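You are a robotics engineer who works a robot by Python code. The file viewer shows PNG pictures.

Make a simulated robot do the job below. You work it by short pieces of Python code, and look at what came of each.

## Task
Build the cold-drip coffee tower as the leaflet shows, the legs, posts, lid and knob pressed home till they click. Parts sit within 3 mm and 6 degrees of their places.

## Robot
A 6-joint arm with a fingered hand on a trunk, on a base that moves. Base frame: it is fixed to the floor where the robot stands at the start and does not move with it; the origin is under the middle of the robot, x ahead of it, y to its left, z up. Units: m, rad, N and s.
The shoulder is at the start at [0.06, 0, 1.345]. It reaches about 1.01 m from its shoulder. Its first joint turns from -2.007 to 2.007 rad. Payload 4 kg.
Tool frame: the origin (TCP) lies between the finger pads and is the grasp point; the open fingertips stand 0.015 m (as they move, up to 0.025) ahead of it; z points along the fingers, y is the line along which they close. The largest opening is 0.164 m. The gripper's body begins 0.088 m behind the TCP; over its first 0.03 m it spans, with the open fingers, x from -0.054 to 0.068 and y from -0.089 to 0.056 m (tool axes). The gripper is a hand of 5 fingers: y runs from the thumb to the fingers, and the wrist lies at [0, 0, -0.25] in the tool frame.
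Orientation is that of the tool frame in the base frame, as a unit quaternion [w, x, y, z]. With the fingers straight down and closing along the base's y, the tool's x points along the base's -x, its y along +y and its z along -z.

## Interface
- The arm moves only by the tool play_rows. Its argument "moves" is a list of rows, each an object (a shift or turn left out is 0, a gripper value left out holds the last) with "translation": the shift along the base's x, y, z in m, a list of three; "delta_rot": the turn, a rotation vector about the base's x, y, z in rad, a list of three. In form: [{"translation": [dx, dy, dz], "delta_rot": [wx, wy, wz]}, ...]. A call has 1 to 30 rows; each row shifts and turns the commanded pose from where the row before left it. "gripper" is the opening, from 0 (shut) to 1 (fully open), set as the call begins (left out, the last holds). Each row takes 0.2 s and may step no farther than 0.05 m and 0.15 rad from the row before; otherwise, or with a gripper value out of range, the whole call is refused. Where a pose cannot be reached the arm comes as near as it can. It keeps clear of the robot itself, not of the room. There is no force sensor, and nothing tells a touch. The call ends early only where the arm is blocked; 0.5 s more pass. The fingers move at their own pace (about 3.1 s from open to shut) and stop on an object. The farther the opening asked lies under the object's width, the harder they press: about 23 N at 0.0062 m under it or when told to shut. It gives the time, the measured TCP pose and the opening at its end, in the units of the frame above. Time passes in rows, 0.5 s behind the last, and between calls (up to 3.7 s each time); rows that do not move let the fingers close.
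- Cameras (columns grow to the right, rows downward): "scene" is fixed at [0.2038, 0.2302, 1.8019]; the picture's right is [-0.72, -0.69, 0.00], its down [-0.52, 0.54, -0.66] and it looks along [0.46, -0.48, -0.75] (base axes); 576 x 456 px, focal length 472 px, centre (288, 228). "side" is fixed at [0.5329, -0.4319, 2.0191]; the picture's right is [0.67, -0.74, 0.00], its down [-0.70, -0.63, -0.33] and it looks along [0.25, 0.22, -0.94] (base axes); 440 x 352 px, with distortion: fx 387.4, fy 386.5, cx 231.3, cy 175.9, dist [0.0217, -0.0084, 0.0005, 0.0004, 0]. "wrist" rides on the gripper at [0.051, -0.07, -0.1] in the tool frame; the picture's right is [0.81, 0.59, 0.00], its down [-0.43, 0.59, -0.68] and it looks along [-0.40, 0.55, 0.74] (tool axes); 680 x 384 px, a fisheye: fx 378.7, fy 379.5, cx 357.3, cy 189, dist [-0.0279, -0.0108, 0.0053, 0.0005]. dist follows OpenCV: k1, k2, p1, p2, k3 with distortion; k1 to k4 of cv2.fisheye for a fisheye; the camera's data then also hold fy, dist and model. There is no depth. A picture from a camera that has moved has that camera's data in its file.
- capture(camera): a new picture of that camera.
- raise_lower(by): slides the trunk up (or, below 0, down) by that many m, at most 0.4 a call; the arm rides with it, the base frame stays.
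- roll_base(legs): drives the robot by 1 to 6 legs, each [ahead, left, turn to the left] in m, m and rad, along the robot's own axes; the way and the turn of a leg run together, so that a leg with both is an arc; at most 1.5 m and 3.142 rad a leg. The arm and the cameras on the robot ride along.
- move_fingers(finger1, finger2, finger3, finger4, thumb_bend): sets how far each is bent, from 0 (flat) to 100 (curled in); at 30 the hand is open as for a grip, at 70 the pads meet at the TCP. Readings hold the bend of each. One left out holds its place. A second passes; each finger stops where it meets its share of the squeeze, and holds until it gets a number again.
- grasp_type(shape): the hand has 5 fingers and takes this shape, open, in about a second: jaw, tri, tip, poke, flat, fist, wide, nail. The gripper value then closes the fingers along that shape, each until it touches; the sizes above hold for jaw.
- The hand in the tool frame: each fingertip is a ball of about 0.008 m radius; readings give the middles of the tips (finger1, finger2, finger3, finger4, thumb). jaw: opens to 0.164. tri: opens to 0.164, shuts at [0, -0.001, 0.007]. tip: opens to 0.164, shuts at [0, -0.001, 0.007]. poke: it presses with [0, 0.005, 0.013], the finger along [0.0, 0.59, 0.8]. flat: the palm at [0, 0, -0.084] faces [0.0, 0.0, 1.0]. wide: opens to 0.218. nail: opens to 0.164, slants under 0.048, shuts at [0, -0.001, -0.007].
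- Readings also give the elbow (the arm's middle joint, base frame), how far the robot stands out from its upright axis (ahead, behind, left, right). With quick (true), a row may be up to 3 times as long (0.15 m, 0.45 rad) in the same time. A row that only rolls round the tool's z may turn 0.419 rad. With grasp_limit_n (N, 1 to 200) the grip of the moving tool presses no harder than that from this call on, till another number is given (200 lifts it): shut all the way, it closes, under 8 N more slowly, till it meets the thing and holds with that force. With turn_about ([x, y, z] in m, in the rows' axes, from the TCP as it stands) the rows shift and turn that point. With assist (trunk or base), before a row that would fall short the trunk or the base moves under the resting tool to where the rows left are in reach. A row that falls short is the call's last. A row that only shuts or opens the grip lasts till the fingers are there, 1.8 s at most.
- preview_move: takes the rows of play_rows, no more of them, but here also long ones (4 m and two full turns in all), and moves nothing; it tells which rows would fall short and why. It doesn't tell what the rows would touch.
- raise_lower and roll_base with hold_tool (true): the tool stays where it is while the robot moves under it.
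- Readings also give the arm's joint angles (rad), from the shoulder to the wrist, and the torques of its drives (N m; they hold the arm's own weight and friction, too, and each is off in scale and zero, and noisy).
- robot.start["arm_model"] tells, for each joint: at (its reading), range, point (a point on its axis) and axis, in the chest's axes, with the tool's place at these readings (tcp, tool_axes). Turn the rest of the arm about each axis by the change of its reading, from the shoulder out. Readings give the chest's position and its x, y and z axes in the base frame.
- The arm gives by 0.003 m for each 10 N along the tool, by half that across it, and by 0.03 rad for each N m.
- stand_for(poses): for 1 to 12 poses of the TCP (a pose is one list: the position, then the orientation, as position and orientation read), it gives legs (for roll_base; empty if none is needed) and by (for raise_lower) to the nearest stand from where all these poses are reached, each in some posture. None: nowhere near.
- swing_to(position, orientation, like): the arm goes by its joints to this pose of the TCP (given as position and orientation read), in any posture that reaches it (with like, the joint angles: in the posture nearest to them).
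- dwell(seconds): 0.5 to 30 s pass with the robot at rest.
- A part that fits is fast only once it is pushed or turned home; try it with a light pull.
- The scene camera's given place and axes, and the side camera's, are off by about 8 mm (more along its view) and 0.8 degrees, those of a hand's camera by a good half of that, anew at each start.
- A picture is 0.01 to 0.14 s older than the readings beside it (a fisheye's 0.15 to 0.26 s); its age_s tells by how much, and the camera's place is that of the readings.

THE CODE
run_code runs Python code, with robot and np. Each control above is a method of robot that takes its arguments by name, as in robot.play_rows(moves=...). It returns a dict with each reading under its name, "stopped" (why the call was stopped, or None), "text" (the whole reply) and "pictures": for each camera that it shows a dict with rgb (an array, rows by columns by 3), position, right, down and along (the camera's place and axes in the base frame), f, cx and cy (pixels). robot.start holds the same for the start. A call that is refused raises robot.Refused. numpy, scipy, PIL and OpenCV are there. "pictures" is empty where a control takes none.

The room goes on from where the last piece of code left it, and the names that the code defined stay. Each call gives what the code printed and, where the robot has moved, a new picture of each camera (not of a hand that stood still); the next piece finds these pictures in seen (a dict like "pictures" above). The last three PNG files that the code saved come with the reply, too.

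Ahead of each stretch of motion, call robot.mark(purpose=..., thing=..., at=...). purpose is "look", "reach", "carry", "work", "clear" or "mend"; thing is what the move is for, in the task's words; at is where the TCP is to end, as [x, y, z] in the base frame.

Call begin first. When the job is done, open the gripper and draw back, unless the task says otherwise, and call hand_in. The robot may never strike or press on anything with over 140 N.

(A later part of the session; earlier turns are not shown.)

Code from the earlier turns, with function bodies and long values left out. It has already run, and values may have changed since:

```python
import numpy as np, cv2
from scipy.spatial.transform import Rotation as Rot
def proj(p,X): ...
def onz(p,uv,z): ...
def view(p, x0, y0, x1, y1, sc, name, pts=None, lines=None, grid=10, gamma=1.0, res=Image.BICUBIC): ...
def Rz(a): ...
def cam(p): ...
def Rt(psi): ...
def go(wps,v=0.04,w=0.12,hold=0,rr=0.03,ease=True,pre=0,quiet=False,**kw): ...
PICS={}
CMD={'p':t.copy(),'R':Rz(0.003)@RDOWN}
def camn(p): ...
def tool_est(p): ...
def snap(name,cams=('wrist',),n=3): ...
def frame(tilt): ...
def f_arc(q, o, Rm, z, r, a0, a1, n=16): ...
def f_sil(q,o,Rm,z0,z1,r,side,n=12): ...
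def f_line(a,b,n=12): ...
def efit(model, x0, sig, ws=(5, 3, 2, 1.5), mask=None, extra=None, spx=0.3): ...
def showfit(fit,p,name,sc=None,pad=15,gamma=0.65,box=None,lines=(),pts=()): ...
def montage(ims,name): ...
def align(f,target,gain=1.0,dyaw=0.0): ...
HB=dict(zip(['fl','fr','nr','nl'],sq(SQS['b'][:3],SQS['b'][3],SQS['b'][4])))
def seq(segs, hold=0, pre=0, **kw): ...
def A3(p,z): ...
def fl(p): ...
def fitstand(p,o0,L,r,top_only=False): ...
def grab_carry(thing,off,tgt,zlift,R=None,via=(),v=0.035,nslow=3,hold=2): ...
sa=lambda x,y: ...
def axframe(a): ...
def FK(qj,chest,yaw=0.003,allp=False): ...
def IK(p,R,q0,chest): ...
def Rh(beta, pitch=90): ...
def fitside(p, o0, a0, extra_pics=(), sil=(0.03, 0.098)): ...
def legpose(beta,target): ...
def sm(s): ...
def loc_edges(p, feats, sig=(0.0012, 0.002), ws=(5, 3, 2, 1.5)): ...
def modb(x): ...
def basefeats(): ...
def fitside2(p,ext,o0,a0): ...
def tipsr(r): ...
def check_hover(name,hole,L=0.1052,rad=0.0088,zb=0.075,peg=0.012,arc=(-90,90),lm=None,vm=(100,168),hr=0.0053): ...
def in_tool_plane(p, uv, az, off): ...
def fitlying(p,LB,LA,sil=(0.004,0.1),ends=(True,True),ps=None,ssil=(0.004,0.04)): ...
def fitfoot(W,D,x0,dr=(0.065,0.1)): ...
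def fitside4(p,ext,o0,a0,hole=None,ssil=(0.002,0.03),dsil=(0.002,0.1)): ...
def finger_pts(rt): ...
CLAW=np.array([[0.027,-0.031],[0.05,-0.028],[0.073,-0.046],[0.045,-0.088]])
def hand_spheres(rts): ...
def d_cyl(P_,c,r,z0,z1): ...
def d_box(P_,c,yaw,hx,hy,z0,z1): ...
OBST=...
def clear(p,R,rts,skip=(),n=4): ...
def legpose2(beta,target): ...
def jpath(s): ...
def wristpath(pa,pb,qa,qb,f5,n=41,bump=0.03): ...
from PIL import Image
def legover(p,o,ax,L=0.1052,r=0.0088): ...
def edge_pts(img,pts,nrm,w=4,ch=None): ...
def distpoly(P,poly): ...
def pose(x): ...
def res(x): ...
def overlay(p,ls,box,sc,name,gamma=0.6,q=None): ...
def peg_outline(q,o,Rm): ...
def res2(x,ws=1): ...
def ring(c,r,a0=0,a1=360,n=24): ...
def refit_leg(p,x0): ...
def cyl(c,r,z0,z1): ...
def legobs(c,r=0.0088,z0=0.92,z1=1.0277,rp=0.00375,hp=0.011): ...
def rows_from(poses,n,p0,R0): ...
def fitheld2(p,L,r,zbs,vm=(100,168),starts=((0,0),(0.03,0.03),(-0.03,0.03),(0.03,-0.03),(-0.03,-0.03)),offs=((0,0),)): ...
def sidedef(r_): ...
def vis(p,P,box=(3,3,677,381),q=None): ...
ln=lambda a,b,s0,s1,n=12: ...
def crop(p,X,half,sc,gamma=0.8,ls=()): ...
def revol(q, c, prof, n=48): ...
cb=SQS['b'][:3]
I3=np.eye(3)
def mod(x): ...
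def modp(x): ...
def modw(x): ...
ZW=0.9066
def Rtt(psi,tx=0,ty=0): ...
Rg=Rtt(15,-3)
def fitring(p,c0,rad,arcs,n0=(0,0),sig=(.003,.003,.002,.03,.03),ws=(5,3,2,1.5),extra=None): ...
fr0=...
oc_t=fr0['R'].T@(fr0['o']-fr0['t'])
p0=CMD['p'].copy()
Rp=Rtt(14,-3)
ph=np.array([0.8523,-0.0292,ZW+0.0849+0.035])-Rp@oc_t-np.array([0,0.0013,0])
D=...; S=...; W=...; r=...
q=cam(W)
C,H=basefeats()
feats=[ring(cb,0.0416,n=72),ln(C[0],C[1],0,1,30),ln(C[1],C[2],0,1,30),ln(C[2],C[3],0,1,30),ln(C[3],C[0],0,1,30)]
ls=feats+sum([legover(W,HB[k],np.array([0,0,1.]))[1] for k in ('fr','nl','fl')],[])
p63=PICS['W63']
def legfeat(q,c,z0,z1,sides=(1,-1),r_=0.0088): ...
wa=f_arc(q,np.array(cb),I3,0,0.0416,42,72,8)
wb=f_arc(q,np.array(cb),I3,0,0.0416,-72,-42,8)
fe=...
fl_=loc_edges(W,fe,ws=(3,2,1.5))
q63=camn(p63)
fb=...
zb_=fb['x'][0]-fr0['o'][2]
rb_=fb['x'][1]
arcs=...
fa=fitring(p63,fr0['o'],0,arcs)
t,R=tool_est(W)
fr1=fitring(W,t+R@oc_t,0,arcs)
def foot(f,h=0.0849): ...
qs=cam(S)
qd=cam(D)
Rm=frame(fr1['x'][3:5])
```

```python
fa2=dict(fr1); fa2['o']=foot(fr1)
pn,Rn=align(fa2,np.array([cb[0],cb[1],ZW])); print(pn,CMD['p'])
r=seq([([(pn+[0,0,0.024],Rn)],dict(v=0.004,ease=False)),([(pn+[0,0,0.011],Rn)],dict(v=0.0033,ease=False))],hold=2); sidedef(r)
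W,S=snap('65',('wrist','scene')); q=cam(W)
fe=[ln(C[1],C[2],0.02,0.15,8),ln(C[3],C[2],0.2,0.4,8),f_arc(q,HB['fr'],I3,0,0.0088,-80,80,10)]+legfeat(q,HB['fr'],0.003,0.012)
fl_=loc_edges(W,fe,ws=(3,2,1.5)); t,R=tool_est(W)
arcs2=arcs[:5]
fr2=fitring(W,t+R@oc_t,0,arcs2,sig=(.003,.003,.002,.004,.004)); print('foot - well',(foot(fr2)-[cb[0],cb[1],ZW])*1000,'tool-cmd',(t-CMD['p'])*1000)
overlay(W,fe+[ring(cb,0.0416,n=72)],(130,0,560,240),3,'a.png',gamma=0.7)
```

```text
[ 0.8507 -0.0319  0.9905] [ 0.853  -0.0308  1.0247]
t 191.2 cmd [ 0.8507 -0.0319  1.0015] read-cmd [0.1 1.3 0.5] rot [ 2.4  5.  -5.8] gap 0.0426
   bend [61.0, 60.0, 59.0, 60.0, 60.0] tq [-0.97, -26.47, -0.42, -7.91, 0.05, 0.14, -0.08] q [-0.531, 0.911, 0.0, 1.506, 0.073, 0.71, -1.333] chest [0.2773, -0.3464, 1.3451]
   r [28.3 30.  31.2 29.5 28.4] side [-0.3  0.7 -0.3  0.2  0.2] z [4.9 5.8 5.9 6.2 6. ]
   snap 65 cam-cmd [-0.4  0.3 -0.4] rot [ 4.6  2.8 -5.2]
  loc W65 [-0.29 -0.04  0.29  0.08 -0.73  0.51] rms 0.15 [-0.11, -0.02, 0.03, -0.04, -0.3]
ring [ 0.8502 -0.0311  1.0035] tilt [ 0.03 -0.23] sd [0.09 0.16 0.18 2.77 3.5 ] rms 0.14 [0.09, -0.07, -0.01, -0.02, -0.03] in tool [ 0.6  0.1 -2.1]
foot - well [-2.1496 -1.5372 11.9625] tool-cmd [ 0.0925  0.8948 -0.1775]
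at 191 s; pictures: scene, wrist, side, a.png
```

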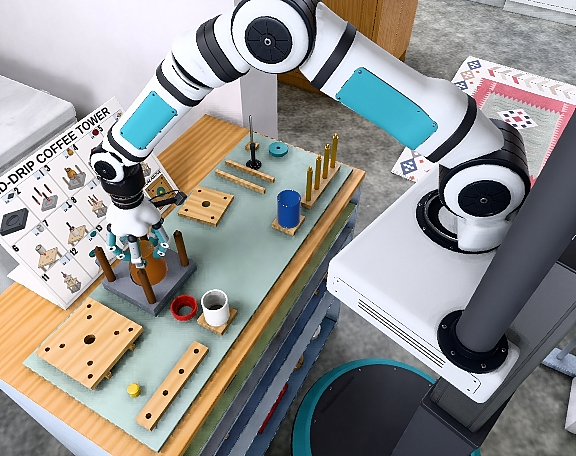

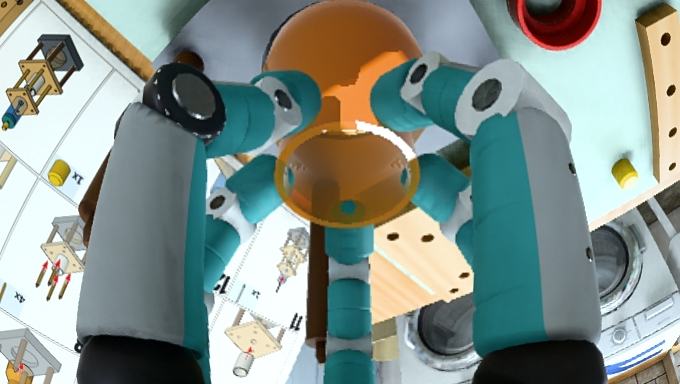

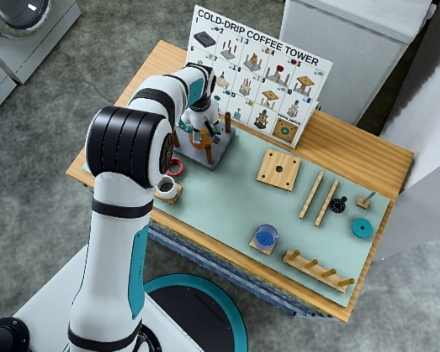

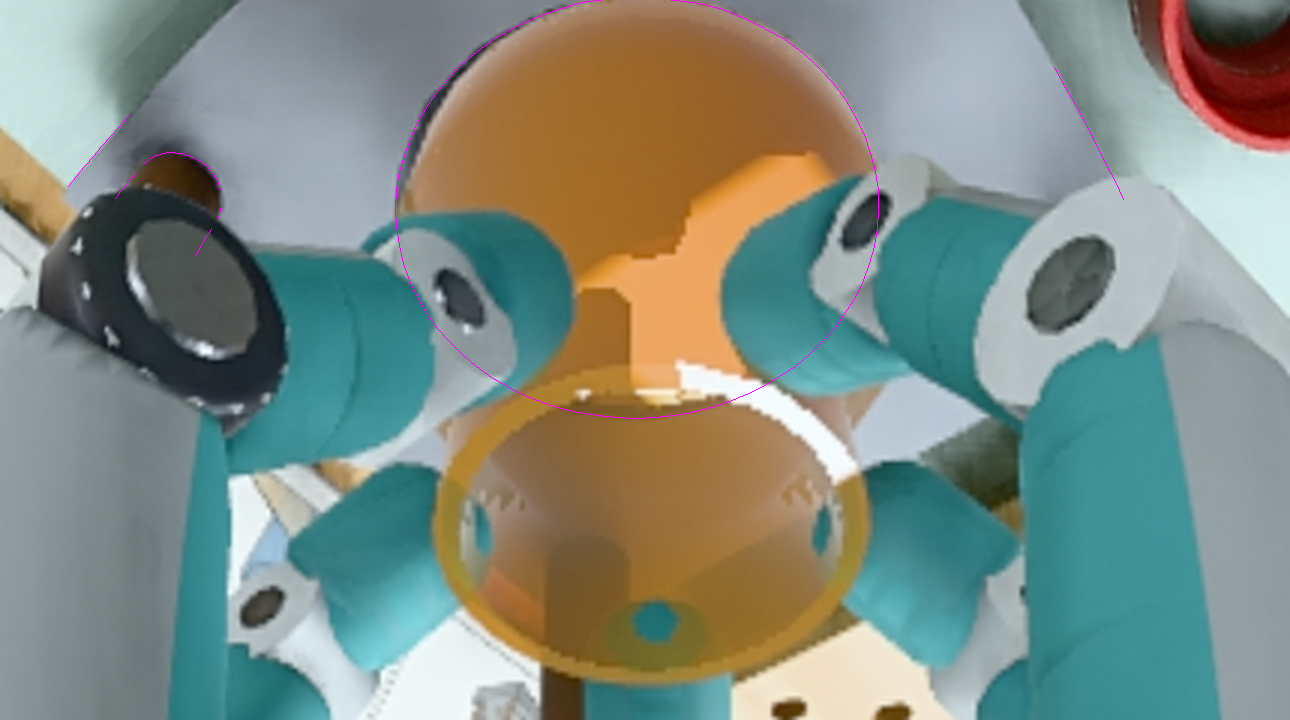

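```python
p1_=CMD['p']+[0.0013,0.0009,0]
r=seq([([(p1_+[0,0,-0.004],Rn)],dict(v=0.0025,ease=False)),([(p1_+[0,0,-0.0125],Rn)],dict(v=0.0022,ease=False))],hold=2); sidedef(r)
W,S=snap('66',('wrist','scene')); q=cam(W)
fe=[ln(C[1],C[2],0.04,0.2,8),ln(C[3],C[2],0.26,0.46,8),f_arc(q,HB['fr'],I3,0,0.0088,-40,40,8)]
fl_=loc_edges(W,fe,ws=(3,2,1.5)); t,R=tool_est(W)
fr2=fitring(W,t+R@oc_t,0,arcs2,sig=(.003,.003,.002,.004,.004)); print('foot - well',(foot(fr2)-[cb[0],cb[1],ZW])*1000,'tool-cmd',(t-CMD['p'])*1000)
overlay(W,fe+[ring(cb,0.0416,n=72)],(130,0,560,240),3,'a.png',gamma=0.7)
```

```text
t 192.9 cmd [ 0.852 -0.031  0.989] read-cmd [1.9 1.7 2.4] rot [ 2.4  5.  -5.8] gap 0.0422
   bend [61.0, 60.0, 59.0, 60.0, 60.0] tq [-0.99, -24.97, -0.48, -8.35, -0.04, -0.05, -0.06] q [-0.531, 0.941, 0.0, 1.487, 0.072, 0.702, -1.333] chest [0.2768, -0.3466, 1.3452]
   r [28.3 30.  31.2 28.1 28.4] side [-0.3  0.7 -0.3  0.4  0.2] z [4.9 5.8 5.9 6.4 6. ]
   snap 66 cam-cmd [0.4 1.2 1.4] rot [ 3.2  4.7 -5.4]
  loc W66 [ 0.38 -1.19  0.26 -0.31 -0.32 -0.2 ] rms 0.14 [-0.06, -0.03, 0.01]
ring [ 0.852  -0.03    0.9919] tilt [-0.29 -0.09] sd [0.07 0.17 0.19 5.28 3.04] rms 0.26 [0.07, 1.69, -0.11, -0.31, -0.04] in tool [ 0.5  0.2 -2. ]
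foot - well [ 0.0877 -0.6677  0.3748] tool-cmd [0.4298 0.9568 0.8214]
at 193 s; pictures: scene, wrist, side, a.png
```

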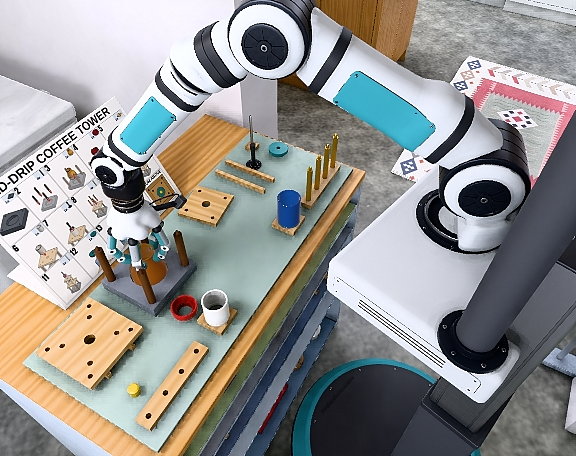

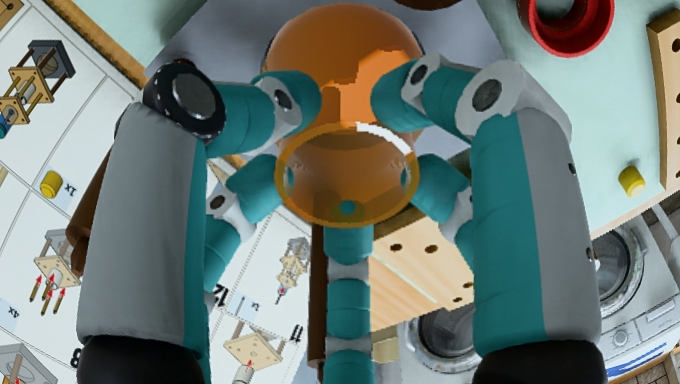

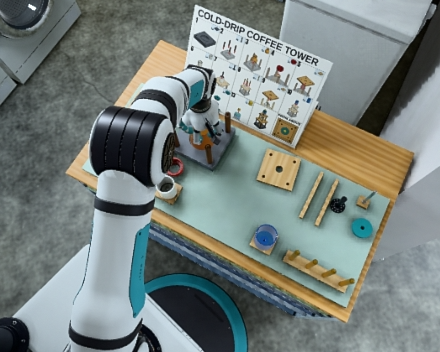

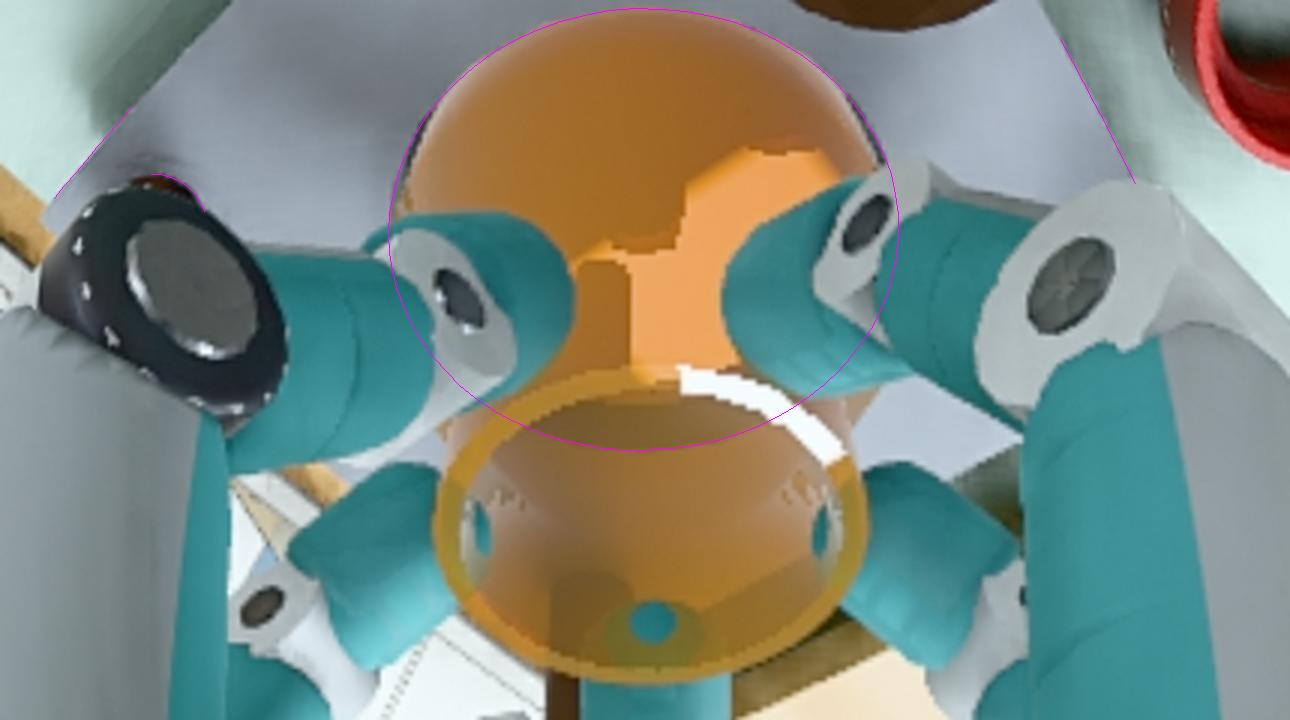

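```python
Xf=np.array([0.7258,-0.0278,0.905]); ims=[]
for k,pp in PICS.items():
    if pp.get('model')=='fisheye':
        q=cam(pp); d_=Xf-q['position']
        if d_@q['along']>0.3*np.linalg.norm(d_):
            u=proj(q,Xf)[0]
            if 0<u[0]<680 and -10<u[1]<384: print(k,np.round(u),np.round(np.linalg.norm(d_),3),end='; ')
S61=PICS['S61']; D61=PICS['D61']
montage([crop(S61,Xf,28,12),crop(D61,Xf,24,14)],'a.png')
montage([crop(PICS['W66'],Xf,65,5),crop(PICS['W3'],Xf,70,5)],'b.png')
view(PICS['W66'],0,200,140,384,6,'c.png',grid=20,gamma=1.2)
```

```text
W0 [280. 300.] 0.753; W1 [477. 322.] 0.889; W2 [504. 240.] 0.508; W3 [447.  97.] 0.306; W4 [200.  31.] 0.282; W5 [157.  78.] 0.218; W5b [157.  78.] 0.218; W6 [157.  78.] 0.218; W7 [630.  29.] 0.299; W8 [643.  36.] 0.287; W9 [655.  47.] 0.276; W10 [656.  47.] 0.276; W11 [654.  47.] 0.277; W12 [98. 26.] 0.224; W21 [666. 218.] 0.219; W22 [640. 234.] 0.216; W23 [632. 240.] 0.215; W24 [645. 232.] 0.217; W34 [150.  26.] 0.128; W35 [184.  -3.] 0.155; W61 [494. 312.] 0.561; W62 [520. 323.] 0.545; W63 [524. 337.] 0.54; W65 [552.  -2.] 0.228; W66 [564.   1.] 0.22;
at 193 s; pictures: a.png, b.png, c.png
```

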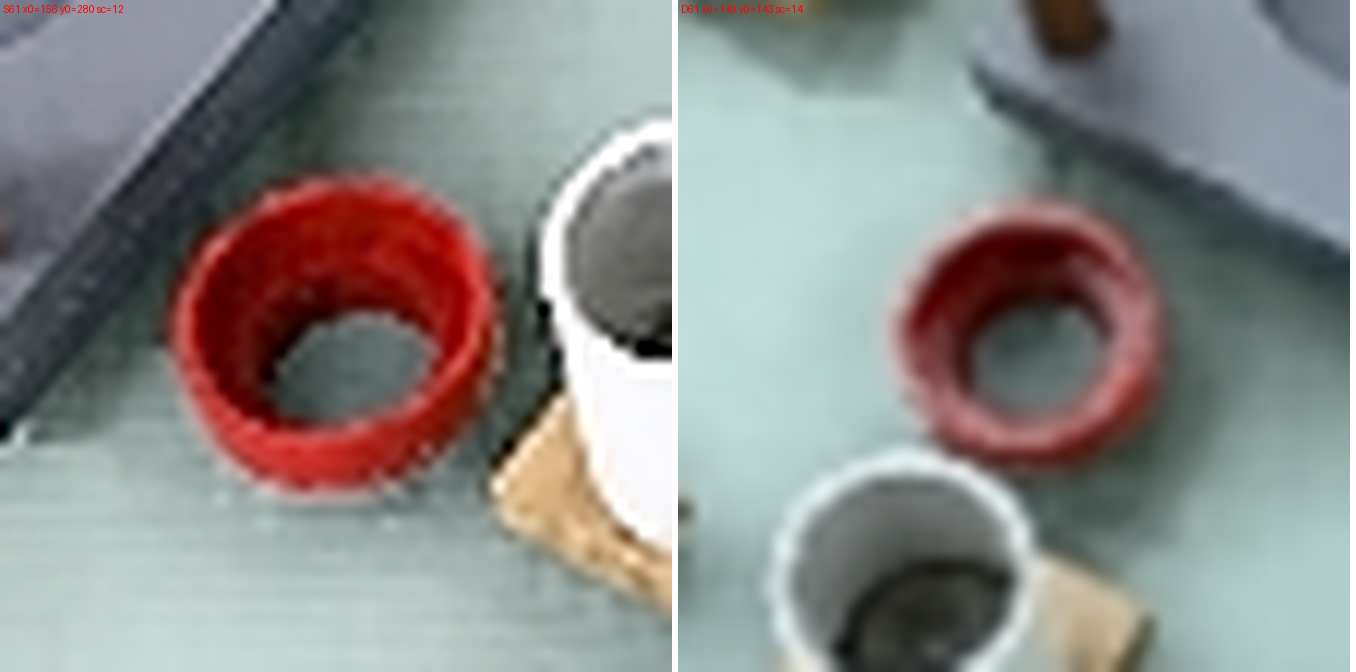

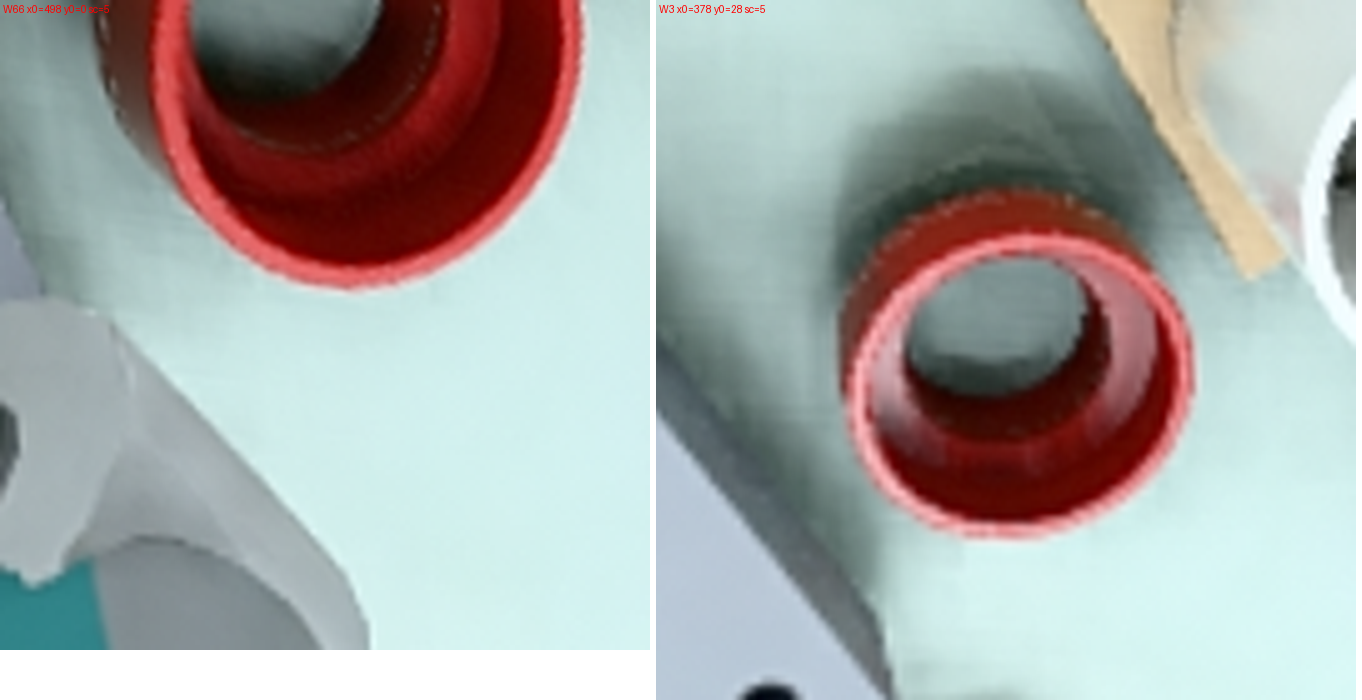

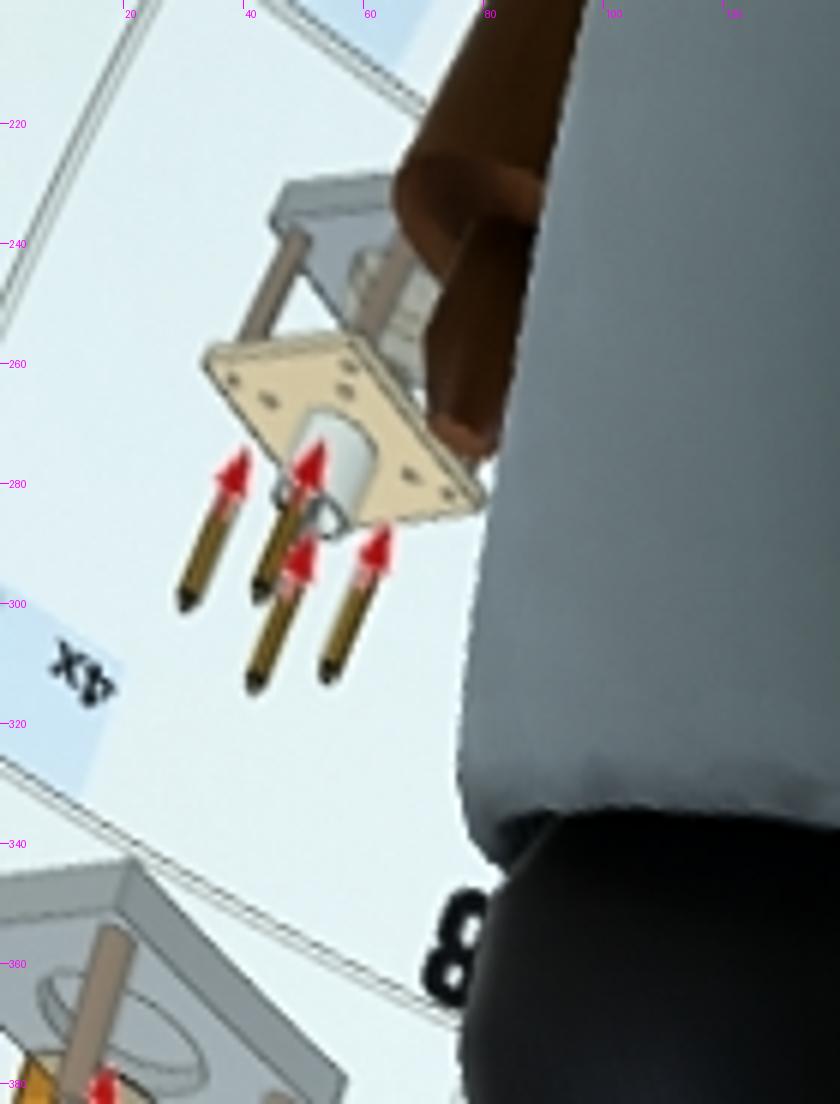

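```python
W3,W5,W66=PICS['W3'],PICS['W5'],PICS['W66']; q3,q5,q66=camn(W3),camn(W5),camn(W66); qs=cam(S61)
def mod(x):
    o=np.array([x[0],x[1],x[2]]); o2=np.array([x[6],x[7],x[2]]); F=[]
    for pp,qq in ((W3,q3),):
        F+=[(pp,qq,f_arc(qq,o,I3,0,x[3],100,260,20)),(pp,qq,f_arc(qq,o,I3,0,x[4],110,250,20)),(pp,qq,f_arc(qq,o,I3,-x[5],x[3],-60,60,16)),(pp,qq,f_arc(qq,o,I3,0.891-x[2],x[8],130,230,12))]
    F+=[(W5,q5,f_arc(q5,o,I3,-x[5],x[3],-60,40,16)),(W5,q5,f_arc(q5,o,I3,0,x[3],-60,40,16),0.5)]
    F+=[(W66,q66,f_arc(q66,o2,I3,0,x[3],110,250,20)),(W66,q66,f_arc(q66,o2,I3,0,x[4],110,250,20)),(S61,qs,f_arc(qs,o2,I3,0,x[3],110,250,14),0.7),(S61,qs,f_arc(qs,o2,I3,-x[5],x[3],-60,30,10),0.7)]
    return F
ff=efit(mod,[0.7262,-0.0278,0.9148,0.028,0.025,0.013,0.7262,-0.0278,0.0175],[.003,.003,.003,.002,.002,.004,.003,.003,.003],ws=(5,3,2,1.5)); print(ff['x'],ff['sd']*1000,ff['rms'],ff['mean'])
montage([showfit(ff,W3,None,sc=5),showfit(ff,W5,None,sc=4),showfit(ff,W66,None,sc=4),showfit(ff,S61,None,sc=8)],'a.png')
montage([crop(PICS['W34'],Xf,90,4),crop(PICS['W22'],Xf,70,5),crop(PICS['W9'],Xf,60,5)],'b.png')
```

```text
[ 0.726  -0.0275  0.9168  0.0277  0.025   0.0156  0.7261 -0.0272  0.0157] [0.0717 0.1377 0.1883 0.0955 0.1039 0.4431 0.1197 0.1207 0.1552] 0.15431510110858634 [-0.17, 0.01, -0.03, -0.01, 0.04, 0.01, 0.01, 0.03, 0.28, -0.04]
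at 193 s; pictures: a.png
```

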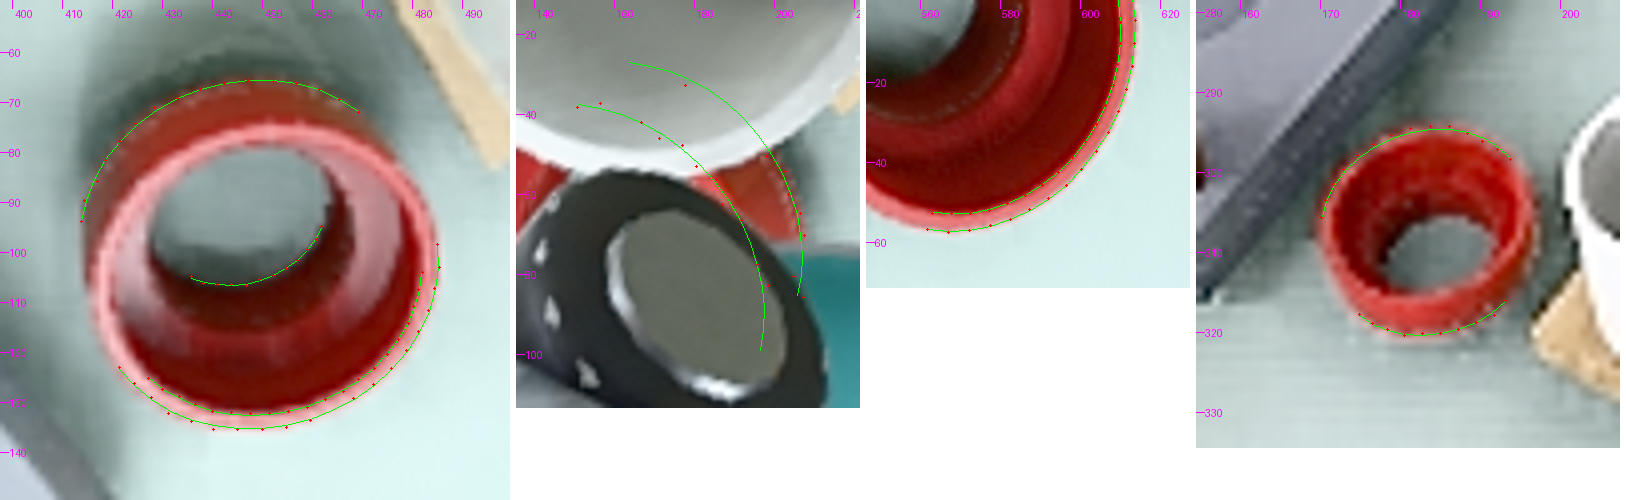

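```python
FUN=dict(c=np.array([0.7261,-0.0273]),top=0.9168,r=0.0277)
Xu=np.array([0.6625,-0.065,0.94]); qd=cam(D61)
for k,pp in PICS.items():
    if pp.get('model')=='fisheye':
        q=cam(pp); d_=Xu-q['position']
        if d_@q['along']>0.3*np.linalg.norm(d_):
            u=proj(q,Xu)[0]
            if -10<u[0]<690 and -10<u[1]<384: print(k,np.round(u),np.round(np.linalg.norm(d_),3),end='; ')
ls=[ring([0.6619,-0.0656,0.9644],0.028,n=48),ring([0.6625,-0.065,0.9038],0.028,n=48)]
montage([crop(W3,Xu,75,5,ls=ls),crop(S61,Xu,34,10,ls=ls)],'a.png')
montage([crop(PICS['W2'],Xu,45,8,ls=ls),crop(D61,Xu,26,12,ls=ls)],'b.png')
```

```text
W0 [288. 298.] 0.673; W1 [501. 320.] 0.828; W2 [558. 229.] 0.467; W3 [529.  52.] 0.268; W21 [658. 375.] 0.21; W61 [544. 310.] 0.523; W62 [572. 322.] 0.509; W63 [577. 337.] 0.505;
at 193 s; pictures: a.png, b.png
```

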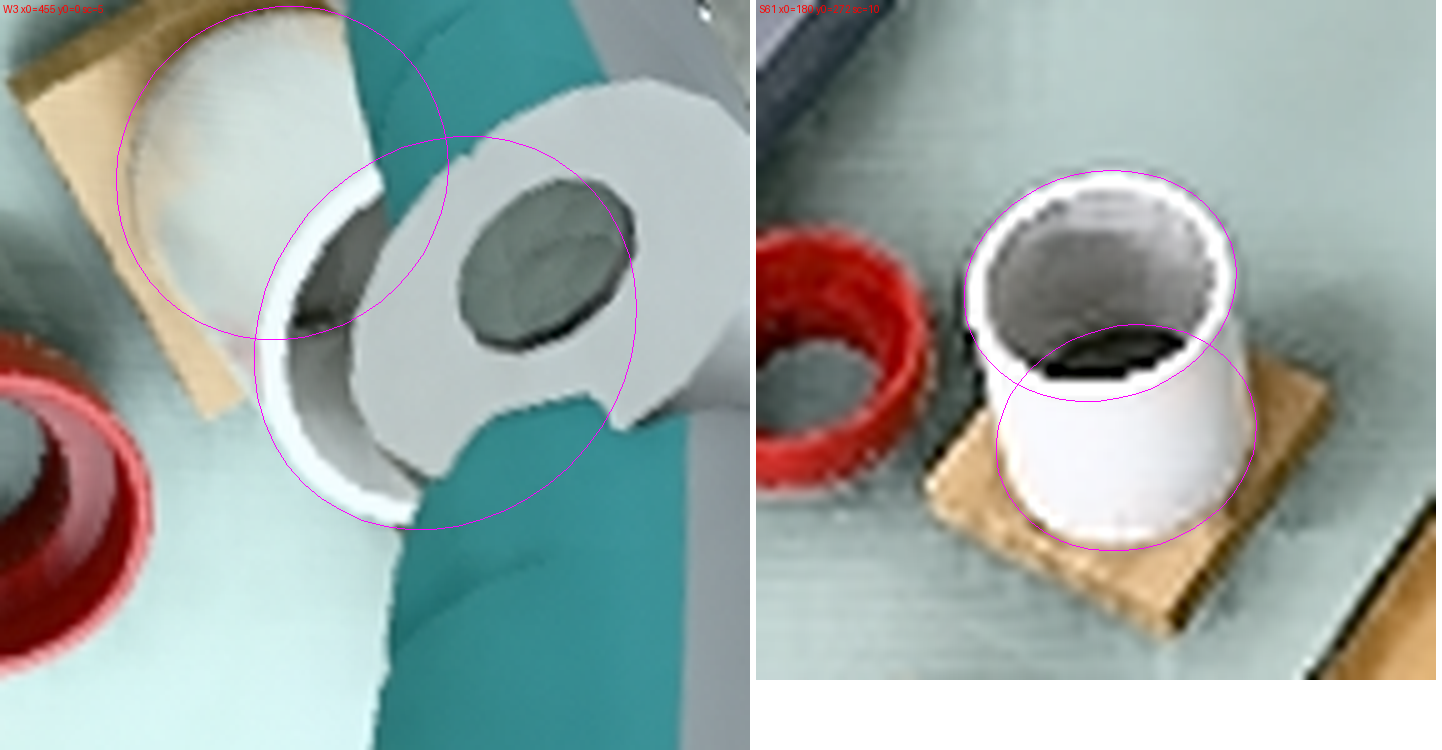

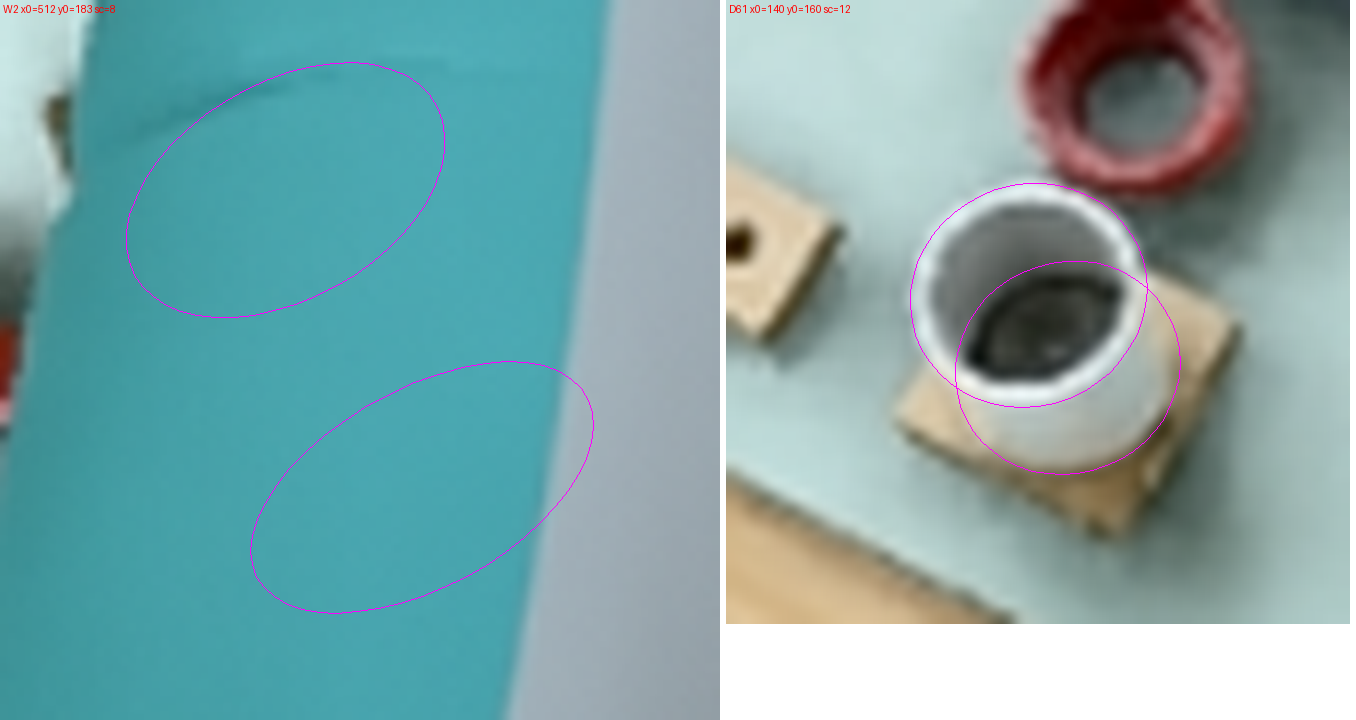

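```python
def box(c,yaw,hx,hy,z0,z1):
    c=np.array(c[:2],float); Rb=Rz(yaw)[:2,:2]
    def fn(P):
        L=(P[:,:2]-c)@Rb; d=np.stack([np.abs(L[:,0])-hx,np.abs(L[:,1])-hy,np.maximum(z0-P[:,2],P[:,2]-z1)],1)
        return np.linalg.norm(np.maximum(d,0),axis=1)+np.minimum(d.max(1),0)
    return fn
OBST['cup']=cyl([0.6619,-0.0655],0.0275,0.9,0.9645); OBST['cupstand']=box([0.6625,-0.065],0.245,0.033,0.033,0.88,0.9038)
OBST['carafe']=lambda P,a=cyl([0.8523,-0.0295],0.04,0.9,0.955),b=cyl([0.8523,-0.0295],0.025,0.9,0.992):np.minimum(a(P),b(P))
OBST['rack']=box([0.6125,0.092],0.245,0.02,0.098,0.88,0.9045)
res=[]
for psi in range(-36,36,2):
    for tx in (-6,-3,0,3,6):
        for ty in (-6,-3,0,3,6):
            Rg=Rtt(psi,tx,ty); tilt=np.radians(np.hypot(tx,ty))
            pg=np.array([0.7261,-0.0273,0.9135-0.034*np.sin(tilt)*0.9])-Rg[:,2]*0.0065
            c=clear(pg,Rg,[0.0395]*5,skip=('funnel',),n=4); res.append((c[0][1],psi,tx,ty,c))
res.sort(key=lambda x:-x[0])
for x in res[:10]: print(x)
print([x for x in res if x[2]==0 and x[3]==0][:4])
```

```text
(-6.0, -28, -6, -6, [('base', -6.0), ('cup', -6.0), ('leg_nl', -5.2), ('cupstand', -4.5)])
(-6.3, -26, -6, -3, [('leg_nl', -6.3), ('base', -6.3), ('cupstand', -4.9), ('cup', -0.8)])
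(-6.5, -26, -6, -6, [('leg_nl', -6.5), ('cupstand', -5.9), ('base', -5.6), ('cup', -3.7)])
(-6.5, -12, 3, -6, [('leg_nl', -6.5), ('cupstand', -6.5), ('base', -5.9), ('cup', -4.1)])
(-6.5, -10, 3, -6, [('cup', -6.5), ('cupstand', -6.5), ('base', -5.6), ('leg_nl', -4.3)])
(-6.6, -28, -6, -3, [('base', -6.6), ('leg_nl', -4.7), ('cupstand', -3.8), ('cup', -3.1)])
(-6.8, -26, -6, 0, [('base', -6.8), ('leg_nl', -5.7), ('cupstand', -3.1), ('cup', 2.1)])
(-6.8, -12, 0, -6, [('leg_nl', -6.8), ('cupstand', -6.7), ('cup', -6.3), ('base', -4.5)])
(-6.9, -30, -6, -3, [('base', -6.9), ('cup', -5.4), ('leg_nl', -2.9), ('cupstand', -2.6)])
(-7.0, -10, 3, -3, [('cup', -7.0), ('leg_nl', -6.7), ('base', -6.2), ('cupstand', -3.2)])
[(-8.1, -30, 0, 0, [('base', -8.1), ('leg_nl', -5.9), ('cup', -2.5), ('cupstand', 2.1)]), (-8.1, -28, 0, 0, [('leg_nl', -8.1), ('base', -7.8), ('cup', -0.2), ('cupstand', 1.4)]), (-8.4, -32, 0, 0, [('base', -8.4), ('cup', -4.8), ('leg_nl', -3.7), ('cupstand', 2.9)]), (-8.6, -34, 0, 0, [('base', -8.6), ('cup', -7.0), ('leg_nl', -1.4), ('cupstand', 3.6)])]
at 193 s; pictures: none, as the robot has not moved
```

```python
def fing_sph(a,rt):
    P_=CLAW if rt is None else finger_pts(rt); S=[]
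    for i in range(3):
        for s in np.linspace(0,1,5): r_,z_=P_[i]*(1-s)+P_[i+1]*s; S.append([r_*np.cos(a),r_*np.sin(a),z_,[0.0088,0.0095,0.011][i]])
    return np.array(S)
def fclear(c,ztcp,az,rt,skip=('funnel',)):
    S=fing_sph(np.radians(az),rt); P_=np.stack([c[0]+S[:,0],c[1]+S[:,1],ztcp-S[:,2]],1)
    d={k:float((fn(P_)-S[:,3]).min()) for k,fn in OBST.items() if k not in skip}; k=min(d,key=d.get); return k,round(d[k]*1000,1)
for az in range(0,360,10):
    print(az,fclear(FUN['c'],0.9175,az,0.039),fclear(FUN['c'],0.9175,az,None))
```

```text
0 ('base', -8.6) ('carafe', 4.7)
10 ('base', -8.6) ('carafe', 7.4)
20 ('base', -8.6) ('leg_nl', -1.0)
30 ('leg_nl', -11.7) ('leg_nl', -12.3)
40 ('leg_nl', -13.1) ('leg_nl', -13.9)
50 ('base', -3.8) ('leg_nl', -2.8)
60 ('base', 1.4) ('leg_nl', 8.8)
70 ('base', 8.4) ('leg_nl', 19.2)
80 ('mat', 11.2) ('base', 26.0)
90 ('mat', 11.2) ('base', 32.9)
100 ('mat', 11.2) ('base', 40.4)
110 ('mat', 11.2) ('mat', 45.0)
120 ('mat', 11.2) ('cup', 43.5)
130 ('mat', 11.2) ('cup', 38.9)
140 ('mat', 11.2) ('cup', 34.3)
150 ('cupstand', 10.7) ('cup', 28.9)
160 ('cupstand', 4.7) ('cup', 20.9)
170 ('cupstand', -0.3) ('cup', 11.8)
180 ('cupstand', -1.6) ('cup', 0.7)
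190 ('cup', -11.5) ('cup', -11.8)
200 ('cup', -18.9) ('cup', -18.7)
210 ('cup', -24.1) ('cup', -19.5)
220 ('cup', -20.1) ('cup', -19.5)
230 ('cup', -13.2) ('cup', -12.2)
240 ('cup', -2.0) ('cup', -1.2)
250 ('cupstand', 8.8) ('cup', 10.3)
260 ('mat', 11.2) ('cup', 19.6)
270 ('mat', 11.2) ('cup', 27.9)
280 ('mat', 11.2) ('cup', 33.6)
290 ('mat', 11.2) ('base', 38.1)
300 ('mat', 11.2) ('leg_nr', 28.1)
310 ('mat', 11.2) ('leg_nr', 20.3)
320 ('base', 6.6) ('leg_nr', 17.5)
330 ('base', -0.0) ('base', 16.0)
340 ('base', -4.6) ('carafe', 12.5)
350 ('base', -7.3) ('carafe', 6.5)
at 193 s; pictures: none, as the robot has not moved
```

```python
import itertools
obs_keys=['base','leg_nl','leg_nr','cup','cupstand','carafe','rack','deck']
def fsph(c,ztcp,az,rt):
    S=fing_sph(np.radians(az),rt); return np.stack([c[0]+S[:,0],c[1]+S[:,1],ztcp-S[:,2]],1),S[:,3]
def fcl(c,ztcp,az,rt):
    P_,rr=fsph(c,ztcp,az,rt); d={k:float((OBST[k](P_)-rr).min()) for k in obs_keys}; k=min(d,key=d.get); return d[k],k
res=[]
for d_ in (0.008,0.012,0.016,0.02,0.024,0.028):
  for da in list(range(90,170,10))+list(range(260,320,10)):
    o=d_*np.array([np.cos(np.radians(da)),np.sin(np.radians(da))]); c=FUN['c']+o
    for a0 in range(0,72,3):
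        worst=(1,''); rts=[]
        for k in range(5):
            az=a0+72*k; e=np.array([np.cos(np.radians(az)),np.sin(np.radians(az))]); b=o@e
            rt=-b+np.sqrt(b*b-(o@o-0.0385**2)); rts.append(rt)
            worst=min(worst,fcl(c,0.9175,az,rt),fcl(c,0.9175,az,0.0335))
        res.append((round(worst[0]*1000,1),worst[1],d_,da,a0,np.round(np.array(rts)*1000).tolist()))
for d_ in (0.008,0.012,0.016,0.02,0.024,0.028):
    for x in sorted([x for x in res if x[2]==d_],key=lambda x:-x[0])[:3]: print(x)
```

```text
(-3.2, 'base', 0.008, 110, 45, [34.0, 31.0, 36.0, 45.0, 44.0])
(-3.2, 'cup', 0.008, 120, 45, [36.0, 31.0, 35.0, 44.0, 45.0])
(-3.5, 'leg_nl', 0.008, 140, 42, [39.0, 31.0, 33.0, 42.0, 46.0])
(-1.2, 'cupstand', 0.012, 140, 42, [38.0, 27.0, 29.0, 43.0, 50.0])
(-1.4, 'base', 0.012, 130, 42, [36.0, 27.0, 30.0, 45.0, 50.0])
(-1.4, 'base', 0.012, 130, 45, [36.0, 27.0, 31.0, 45.0, 49.0])
(0.3, 'base', 0.016, 130, 42, [34.0, 23.0, 27.0, 46.0, 53.0])
(0.3, 'cupstand', 0.016, 140, 42, [37.0, 23.0, 26.0, 43.0, 54.0])
(-0.4, 'base', 0.016, 130, 39, [35.0, 23.0, 27.0, 45.0, 54.0])
(0.6, 'base', 0.02, 140, 45, [35.0, 19.0, 22.0, 45.0, 58.0])
(0.5, 'base', 0.02, 130, 42, [32.0, 19.0, 24.0, 47.0, 57.0])
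(-0.2, 'cupstand', 0.02, 150, 45, [38.0, 20.0, 21.0, 41.0, 58.0])
(0.2, 'cup', 0.024, 150, 48, [36.0, 16.0, 17.0, 41.0, 62.0])
(-0.8, 'base', 0.024, 140, 48, [31.0, 15.0, 19.0, 46.0, 61.0])
(-0.8, 'cup', 0.024, 150, 51, [34.0, 16.0, 18.0, 43.0, 62.0])
(-0.5, 'cup', 0.028, 150, 51, [31.0, 11.0, 13.0, 42.0, 66.0])
(-1.7, 'base', 0.028, 150, 54, [30.0, 11.0, 14.0, 44.0, 65.0])
(-1.8, 'cup', 0.028, 140, 48, [27.0, 11.0, 14.0, 46.0, 65.0])
at 193 s; pictures: none, as the robot has not moved
```

```python
OBST['knob']=cyl([0.6565,0.153],0.012,0.89,0.9095)
nB_=np.array([np.cos(0.2443),np.sin(0.2443)]); tB_=np.array([-np.sin(0.2443),np.cos(0.2443)])
# batten ends that stick out under the big deck
p_=PICS['W51']; print([np.round([onz(camn(p_),uv,0.906)[:2]@nB_,onz(camn(p_),uv,0.906)[:2]@tB_],4) for uv in ((155,36),(214,92))])
OBST['battens']=lambda P,a=box(nB_*0.816+tB_*-0.071,0.2443,0.088,0.007,0.89,0.907),b=box(nB_*0.816+tB_*-0.016,0.2443,0.088,0.007,0.89,0.907):np.minimum(a(P),b(P))
def Rlean(psi,az,deg):
    # hand at turn psi, its wrist leaning toward world azimuth az
    a=np.radians(az); return Rot.from_rotvec(np.radians(deg)*np.array([-np.sin(a),np.cos(a),0])).as_matrix()@Rt(psi)
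res=[]
for th in (112,118,124,130):
  e=np.array([np.cos(np.radians(th)),np.sin(np.radians(th)),0])
  for psi in (16,24,32,40,48):
    for rt in (0.05,0.06,0.07):
      for lean in (6,12):
        Rk=Rlean(psi,270+psi,lean); tipt=np.array([0,-rt,0.0065])
        cs=[]
        for s_ in (0.0,0.025,0.055):
            pp=np.array([*FUN['c'],0.9025])+e*s_-Rk@tipt; cs.append(clear(pp,Rk,[rt]*5,skip=('funnel','mat'),n=1)[0])
        res.append((min(c[1] for c in cs),th,psi,rt,lean,cs))
res.sort(key=lambda x:-x[0])
for x in res[:8]: print(x)
for th in (118,124,130):
  for d_ in (0.04,0.047,0.055):
    c=FUN['c']+d_*np.array([np.cos(np.radians(th)),np.sin(np.radians(th))])
    out=[(clear(np.array([*c,0.9165]),Rt(psi),[0.041]*5,skip=('funnel','mat'),n=1)[0][::-1],psi) for psi in range(-16,57,4)]
    print(th,d_,sorted(out,reverse=True)[:3],[o for o in out if o[1]==32])
```

```text
Traceback (most recent call last):
  File "code138", line 4, in <module>
    p_=PICS['W51']; print([np.round([onz(camn(p_),uv,0.906)[:2]@nB_,onz(camn(p_),uv,0.906)[:2]@tB_],4) for uv in ((155,36),(214,92))])
                                     ~~~~~~~~~~~~~~~~~~~~~~~~~~^~~~
ValueError: matmul: Input operand 1 has a mismatch in its core dimension 0, with gufunc signature (n?,k),(k,m?)->(n?,m?) (size 2 is different from 3)
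at 193 s; pictures: none, as the robot has not moved
```

```python
bat=[np.ravel(onz(camn(p_),uv,0.906))[:2] for uv in ((155,36),(214,92))]; print([np.round([b@nB_,b@tB_],4) for b in bat])
OBST['battens']=lambda P,a=box(nB_*0.816+tB_*(bat[0]@tB_),0.2443,0.816-bat[0]@nB_+0.002,0.007,0.89,0.907),b=box(nB_*0.816+tB_*(bat[1]@tB_),0.2443,0.816-bat[1]@nB_+0.002,0.007,0.89,0.907):np.minimum(a(P),b(P))
def Rlean(psi,az,deg):
    a=np.radians(az); return Rot.from_rotvec(np.radians(deg)*np.array([-np.sin(a),np.cos(a),0])).as_matrix()@Rt(psi)
res=[]
for th in (112,118,124,130):
  e=np.array([np.cos(np.radians(th)),np.sin(np.radians(th)),0])
  for psi in (16,24,32,40,48):
    for rt in (0.05,0.06,0.07):
      for lean in (6,12):
        Rk=Rlean(psi,270+psi,lean); tipt=np.array([0,-rt,0.0065])
        cs=[]
        for s_ in (0.0,0.025,0.055):
            pp=np.array([*FUN['c'],0.9025])+e*s_-Rk@tipt; cs.append(clear(pp,Rk,[rt]*5,skip=('funnel','mat'),n=1)[0])
        res.append((min(c[1] for c in cs),th,psi,rt,lean,cs))
res.sort(key=lambda x:-x[0])
for x in res[:8]: print(x)
for th in (118,124,130):
  for d_ in (0.04,0.047,0.055):
    c=FUN['c']+d_*np.array([np.cos(np.radians(th)),np.sin(np.radians(th))])
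    out=[(clear(np.array([*c,0.9165]),Rt(psi),[0.041]*5,skip=('funnel','mat'),n=1)[0][::-1],psi) for psi in range(-16,57,4)]
    print(th,d_,sorted(out,reverse=True)[:3],[o for o in out if o[1]==32])
Rk=Rlean(32,302,10); print(Rk@np.array([[0,-0.06,0],[0,0.06,0],[0,0,-0.1]]).T)
```

```text
[array([ 0.7282, -0.079 ]), array([ 0.7277, -0.012 ])]
(-6.2, 130, 32, 0.07, 12, [('cup', -6.2), ('deck', -6.1), ('battens', -2.6)])
(-6.7, 130, 24, 0.07, 12, [('leg_nl', 0.3), ('deck', -6.7), ('deck', -2.4)])
(-7.0, 124, 24, 0.06, 6, [('base', -4.9), ('rack', -7.0), ('rack', -7.0)])
(-7.0, 130, 24, 0.06, 6, [('base', -4.9), ('rack', -7.0), ('rack', -7.0)])
(-7.2, 130, 32, 0.07, 6, [('cup', -0.0), ('deck', -7.2), ('rack', -6.1)])
(-7.4, 130, 24, 0.07, 6, [('rack', 0.6), ('deck', -7.4), ('rack', -6.2)])
(-7.7, 124, 24, 0.07, 12, [('leg_nl', 0.3), ('deck', -7.7), ('deck', -6.5)])
(-8.1, 118, 24, 0.06, 6, [('base', -4.9), ('rack', -7.0), ('deck', -8.1)])
118 0.04 [((2.7, 'cup'), -4), ((0.7, 'base'), 0), ((-1.1, 'base'), 4)] [((-15.5, 'cup'), 32)]
118 0.047 [((1.6, 'rack'), 0), ((1.2, 'rack'), -4), ((0.5, 'leg_nl'), 4)] [((-9.5, 'cup'), 32)]
118 0.055 [((-0.3, 'rack'), 0), ((-0.3, 'leg_nl'), 4), ((-0.4, 'rack'), -4)] [((-2.3, 'cup'), 32)]
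124 0.04 [((3.2, 'cup'), 0), ((2.7, 'base'), 4), ((1.1, 'base'), 8)] [((-17.8, 'cup'), 32)]
124 0.047 [((1.7, 'leg_nl'), 8), ((0.6, 'rack'), 4), ((-1.1, 'leg_nl'), 12)] [((-11.7, 'cup'), 32)]
124 0.055 [((2.4, 'leg_nl'), 20), ((2.2, 'base'), 24), ((0.9, 'rack'), 16)] [((-4.3, 'cup'), 32)]
130 0.04 [((4.9, 'base'), 8), ((4.2, 'cup'), 4), ((1.4, 'cup'), 12)] [((-19.4, 'cup'), 32)]
130 0.047 [((3.7, 'leg_nl'), 12), ((3.5, 'rack'), 8), ((1.6, 'leg_nl'), 16)] [((-13.7, 'cup'), 32)]
130 0.055 [((2.0, 'rack'), 16), ((1.9, 'rack'), 20), ((0.2, 'rack'), 24)] [((-6.1, 'cup'), 32)]
[[ 0.0313 -0.0313  0.0092]
 [-0.0501  0.0501 -0.0147]
 [-0.0104  0.0104  0.0985]]
at 193 s; pictures: none, as the robot has not moved
```

```python
print(np.round(finger_pts(0.008)*1000,1).tolist())
for psi in (-32,-28,-24,-20,-16,-12,-8):
    print(psi,[clear(np.array([*FUN['c'],z]),Rt(psi),[0.008]*5,skip=('funnel','mat'),n=2) for z in (0.96,0.919)])
res=[]
for th in range(118,146,4):
  for d_ in (0.036,0.04,0.044,0.048):
    c=FUN['c']+d_*np.array([np.cos(np.radians(th)),np.sin(np.radians(th))])
    for psi in range(-6,20,2):
        cc=clear(np.array([*c,0.9168]),Rt(psi),[0.0395]*5,skip=('funnel','mat'),n=4); res.append((cc[0][1],th,d_,psi,cc))
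res.sort(key=lambda x:-x[0])
for x in res[:6]: print(x)
_,th,d_,psi_g,_=res[0]; e=np.array([np.cos(np.radians(th)),np.sin(np.radians(th))])
for s_ in np.linspace(0,1,6):
    c=FUN['c']+e*d_*s_; print(round(s_,1),clear(np.array([*c,0.919]),Rt(-20+(psi_g+20)*s_),[0.008]*5,skip=('funnel','mat'),n=2),'ring to stand/rack',[round((OBST[k](np.array([[*c,0.903]]))[0]-0.0277)*1000,1) for k in ('cupstand','rack','base')])
```

```text
[[8.0, 6.5], [25.0, -7.0], [41.0, -36.0], [45.0, -88.0]]
-32 [[('leg_nl', 9.0), ('cup', 15.2)], [('cup', 3.4), ('leg_nl', 3.6)]]
-28 [[('leg_nl', 7.5), ('cup', 16.5)], [('leg_nl', 4.2), ('cup', 5.9)]]
-24 [[('leg_nl', 6.5), ('cup', 18.0)], [('leg_nl', 4.6), ('cup', 8.4)]]
-20 [[('leg_nl', 6.0), ('cup', 17.0)], [('leg_nl', 4.0), ('cup', 6.8)]]
-16 [[('leg_nl', 6.0), ('cup', 15.6)], [('leg_nl', 4.0), ('cup', 4.3)]]
-12 [[('leg_nl', 6.6), ('cup', 14.4)], [('cup', 2.0), ('leg_nl', 4.7)]]
-8 [[('leg_nl', 7.7), ('cup', 13.3)], [('cup', -0.0), ('leg_nl', 4.1)]]
(6.5, 130, 0.04, 6, [('cup', 6.5), ('base', 6.7), ('cupstand', 6.9), ('rack', 8.5)])
(6.2, 130, 0.044, 8, [('rack', 6.2), ('cupstand', 6.5), ('cup', 6.6), ('leg_nl', 7.0)])
(5.9, 130, 0.04, 8, [('base', 5.9), ('cup', 6.0), ('leg_nl', 7.4), ('cupstand', 7.9)])
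(5.9, 134, 0.048, 14, [('rack', 5.9), ('cupstand', 6.0), ('cup', 6.3), ('leg_nl', 6.6)])
(5.8, 130, 0.036, 4, [('base', 5.8), ('cup', 6.6), ('cupstand', 7.1), ('rack', 11.0)])
(5.3, 130, 0.044, 10, [('leg_nl', 5.3), ('base', 6.9), ('rack', 7.4), ('cup', 7.6)])
0.0 [('leg_nl', 4.0), ('cup', 6.8)] ring to stand/rack [np.float64(10.1), np.float64(48.5), np.float64(19.4)]
0.2 [('leg_nl', 5.2), ('cup', 6.7)] ring to stand/rack [np.float64(6.6), np.float64(41.5), np.float64(22.9)]
0.4 [('leg_nl', 6.5), ('cup', 7.3)] ring to stand/rack [np.float64(3.2), np.float64(34.8), np.float64(26.5)]
0.6 [('cup', 8.7), ('leg_nl', 11.2)] ring to stand/rack [np.float64(1.3), np.float64(28.3), np.float64(30.0)]
0.8 [('cup', 10.1), ('leg_nl', 13.8)] ring to stand/rack [np.float64(1.5), np.float64(22.4), np.float64(33.5)]
1.0 [('cup', 12.0), ('cupstand', 15.7)] ring to stand/rack [np.float64(3.8), np.float64(17.0), np.float64(37.0)]
at 193 s; pictures: none, as the robot has not moved
```

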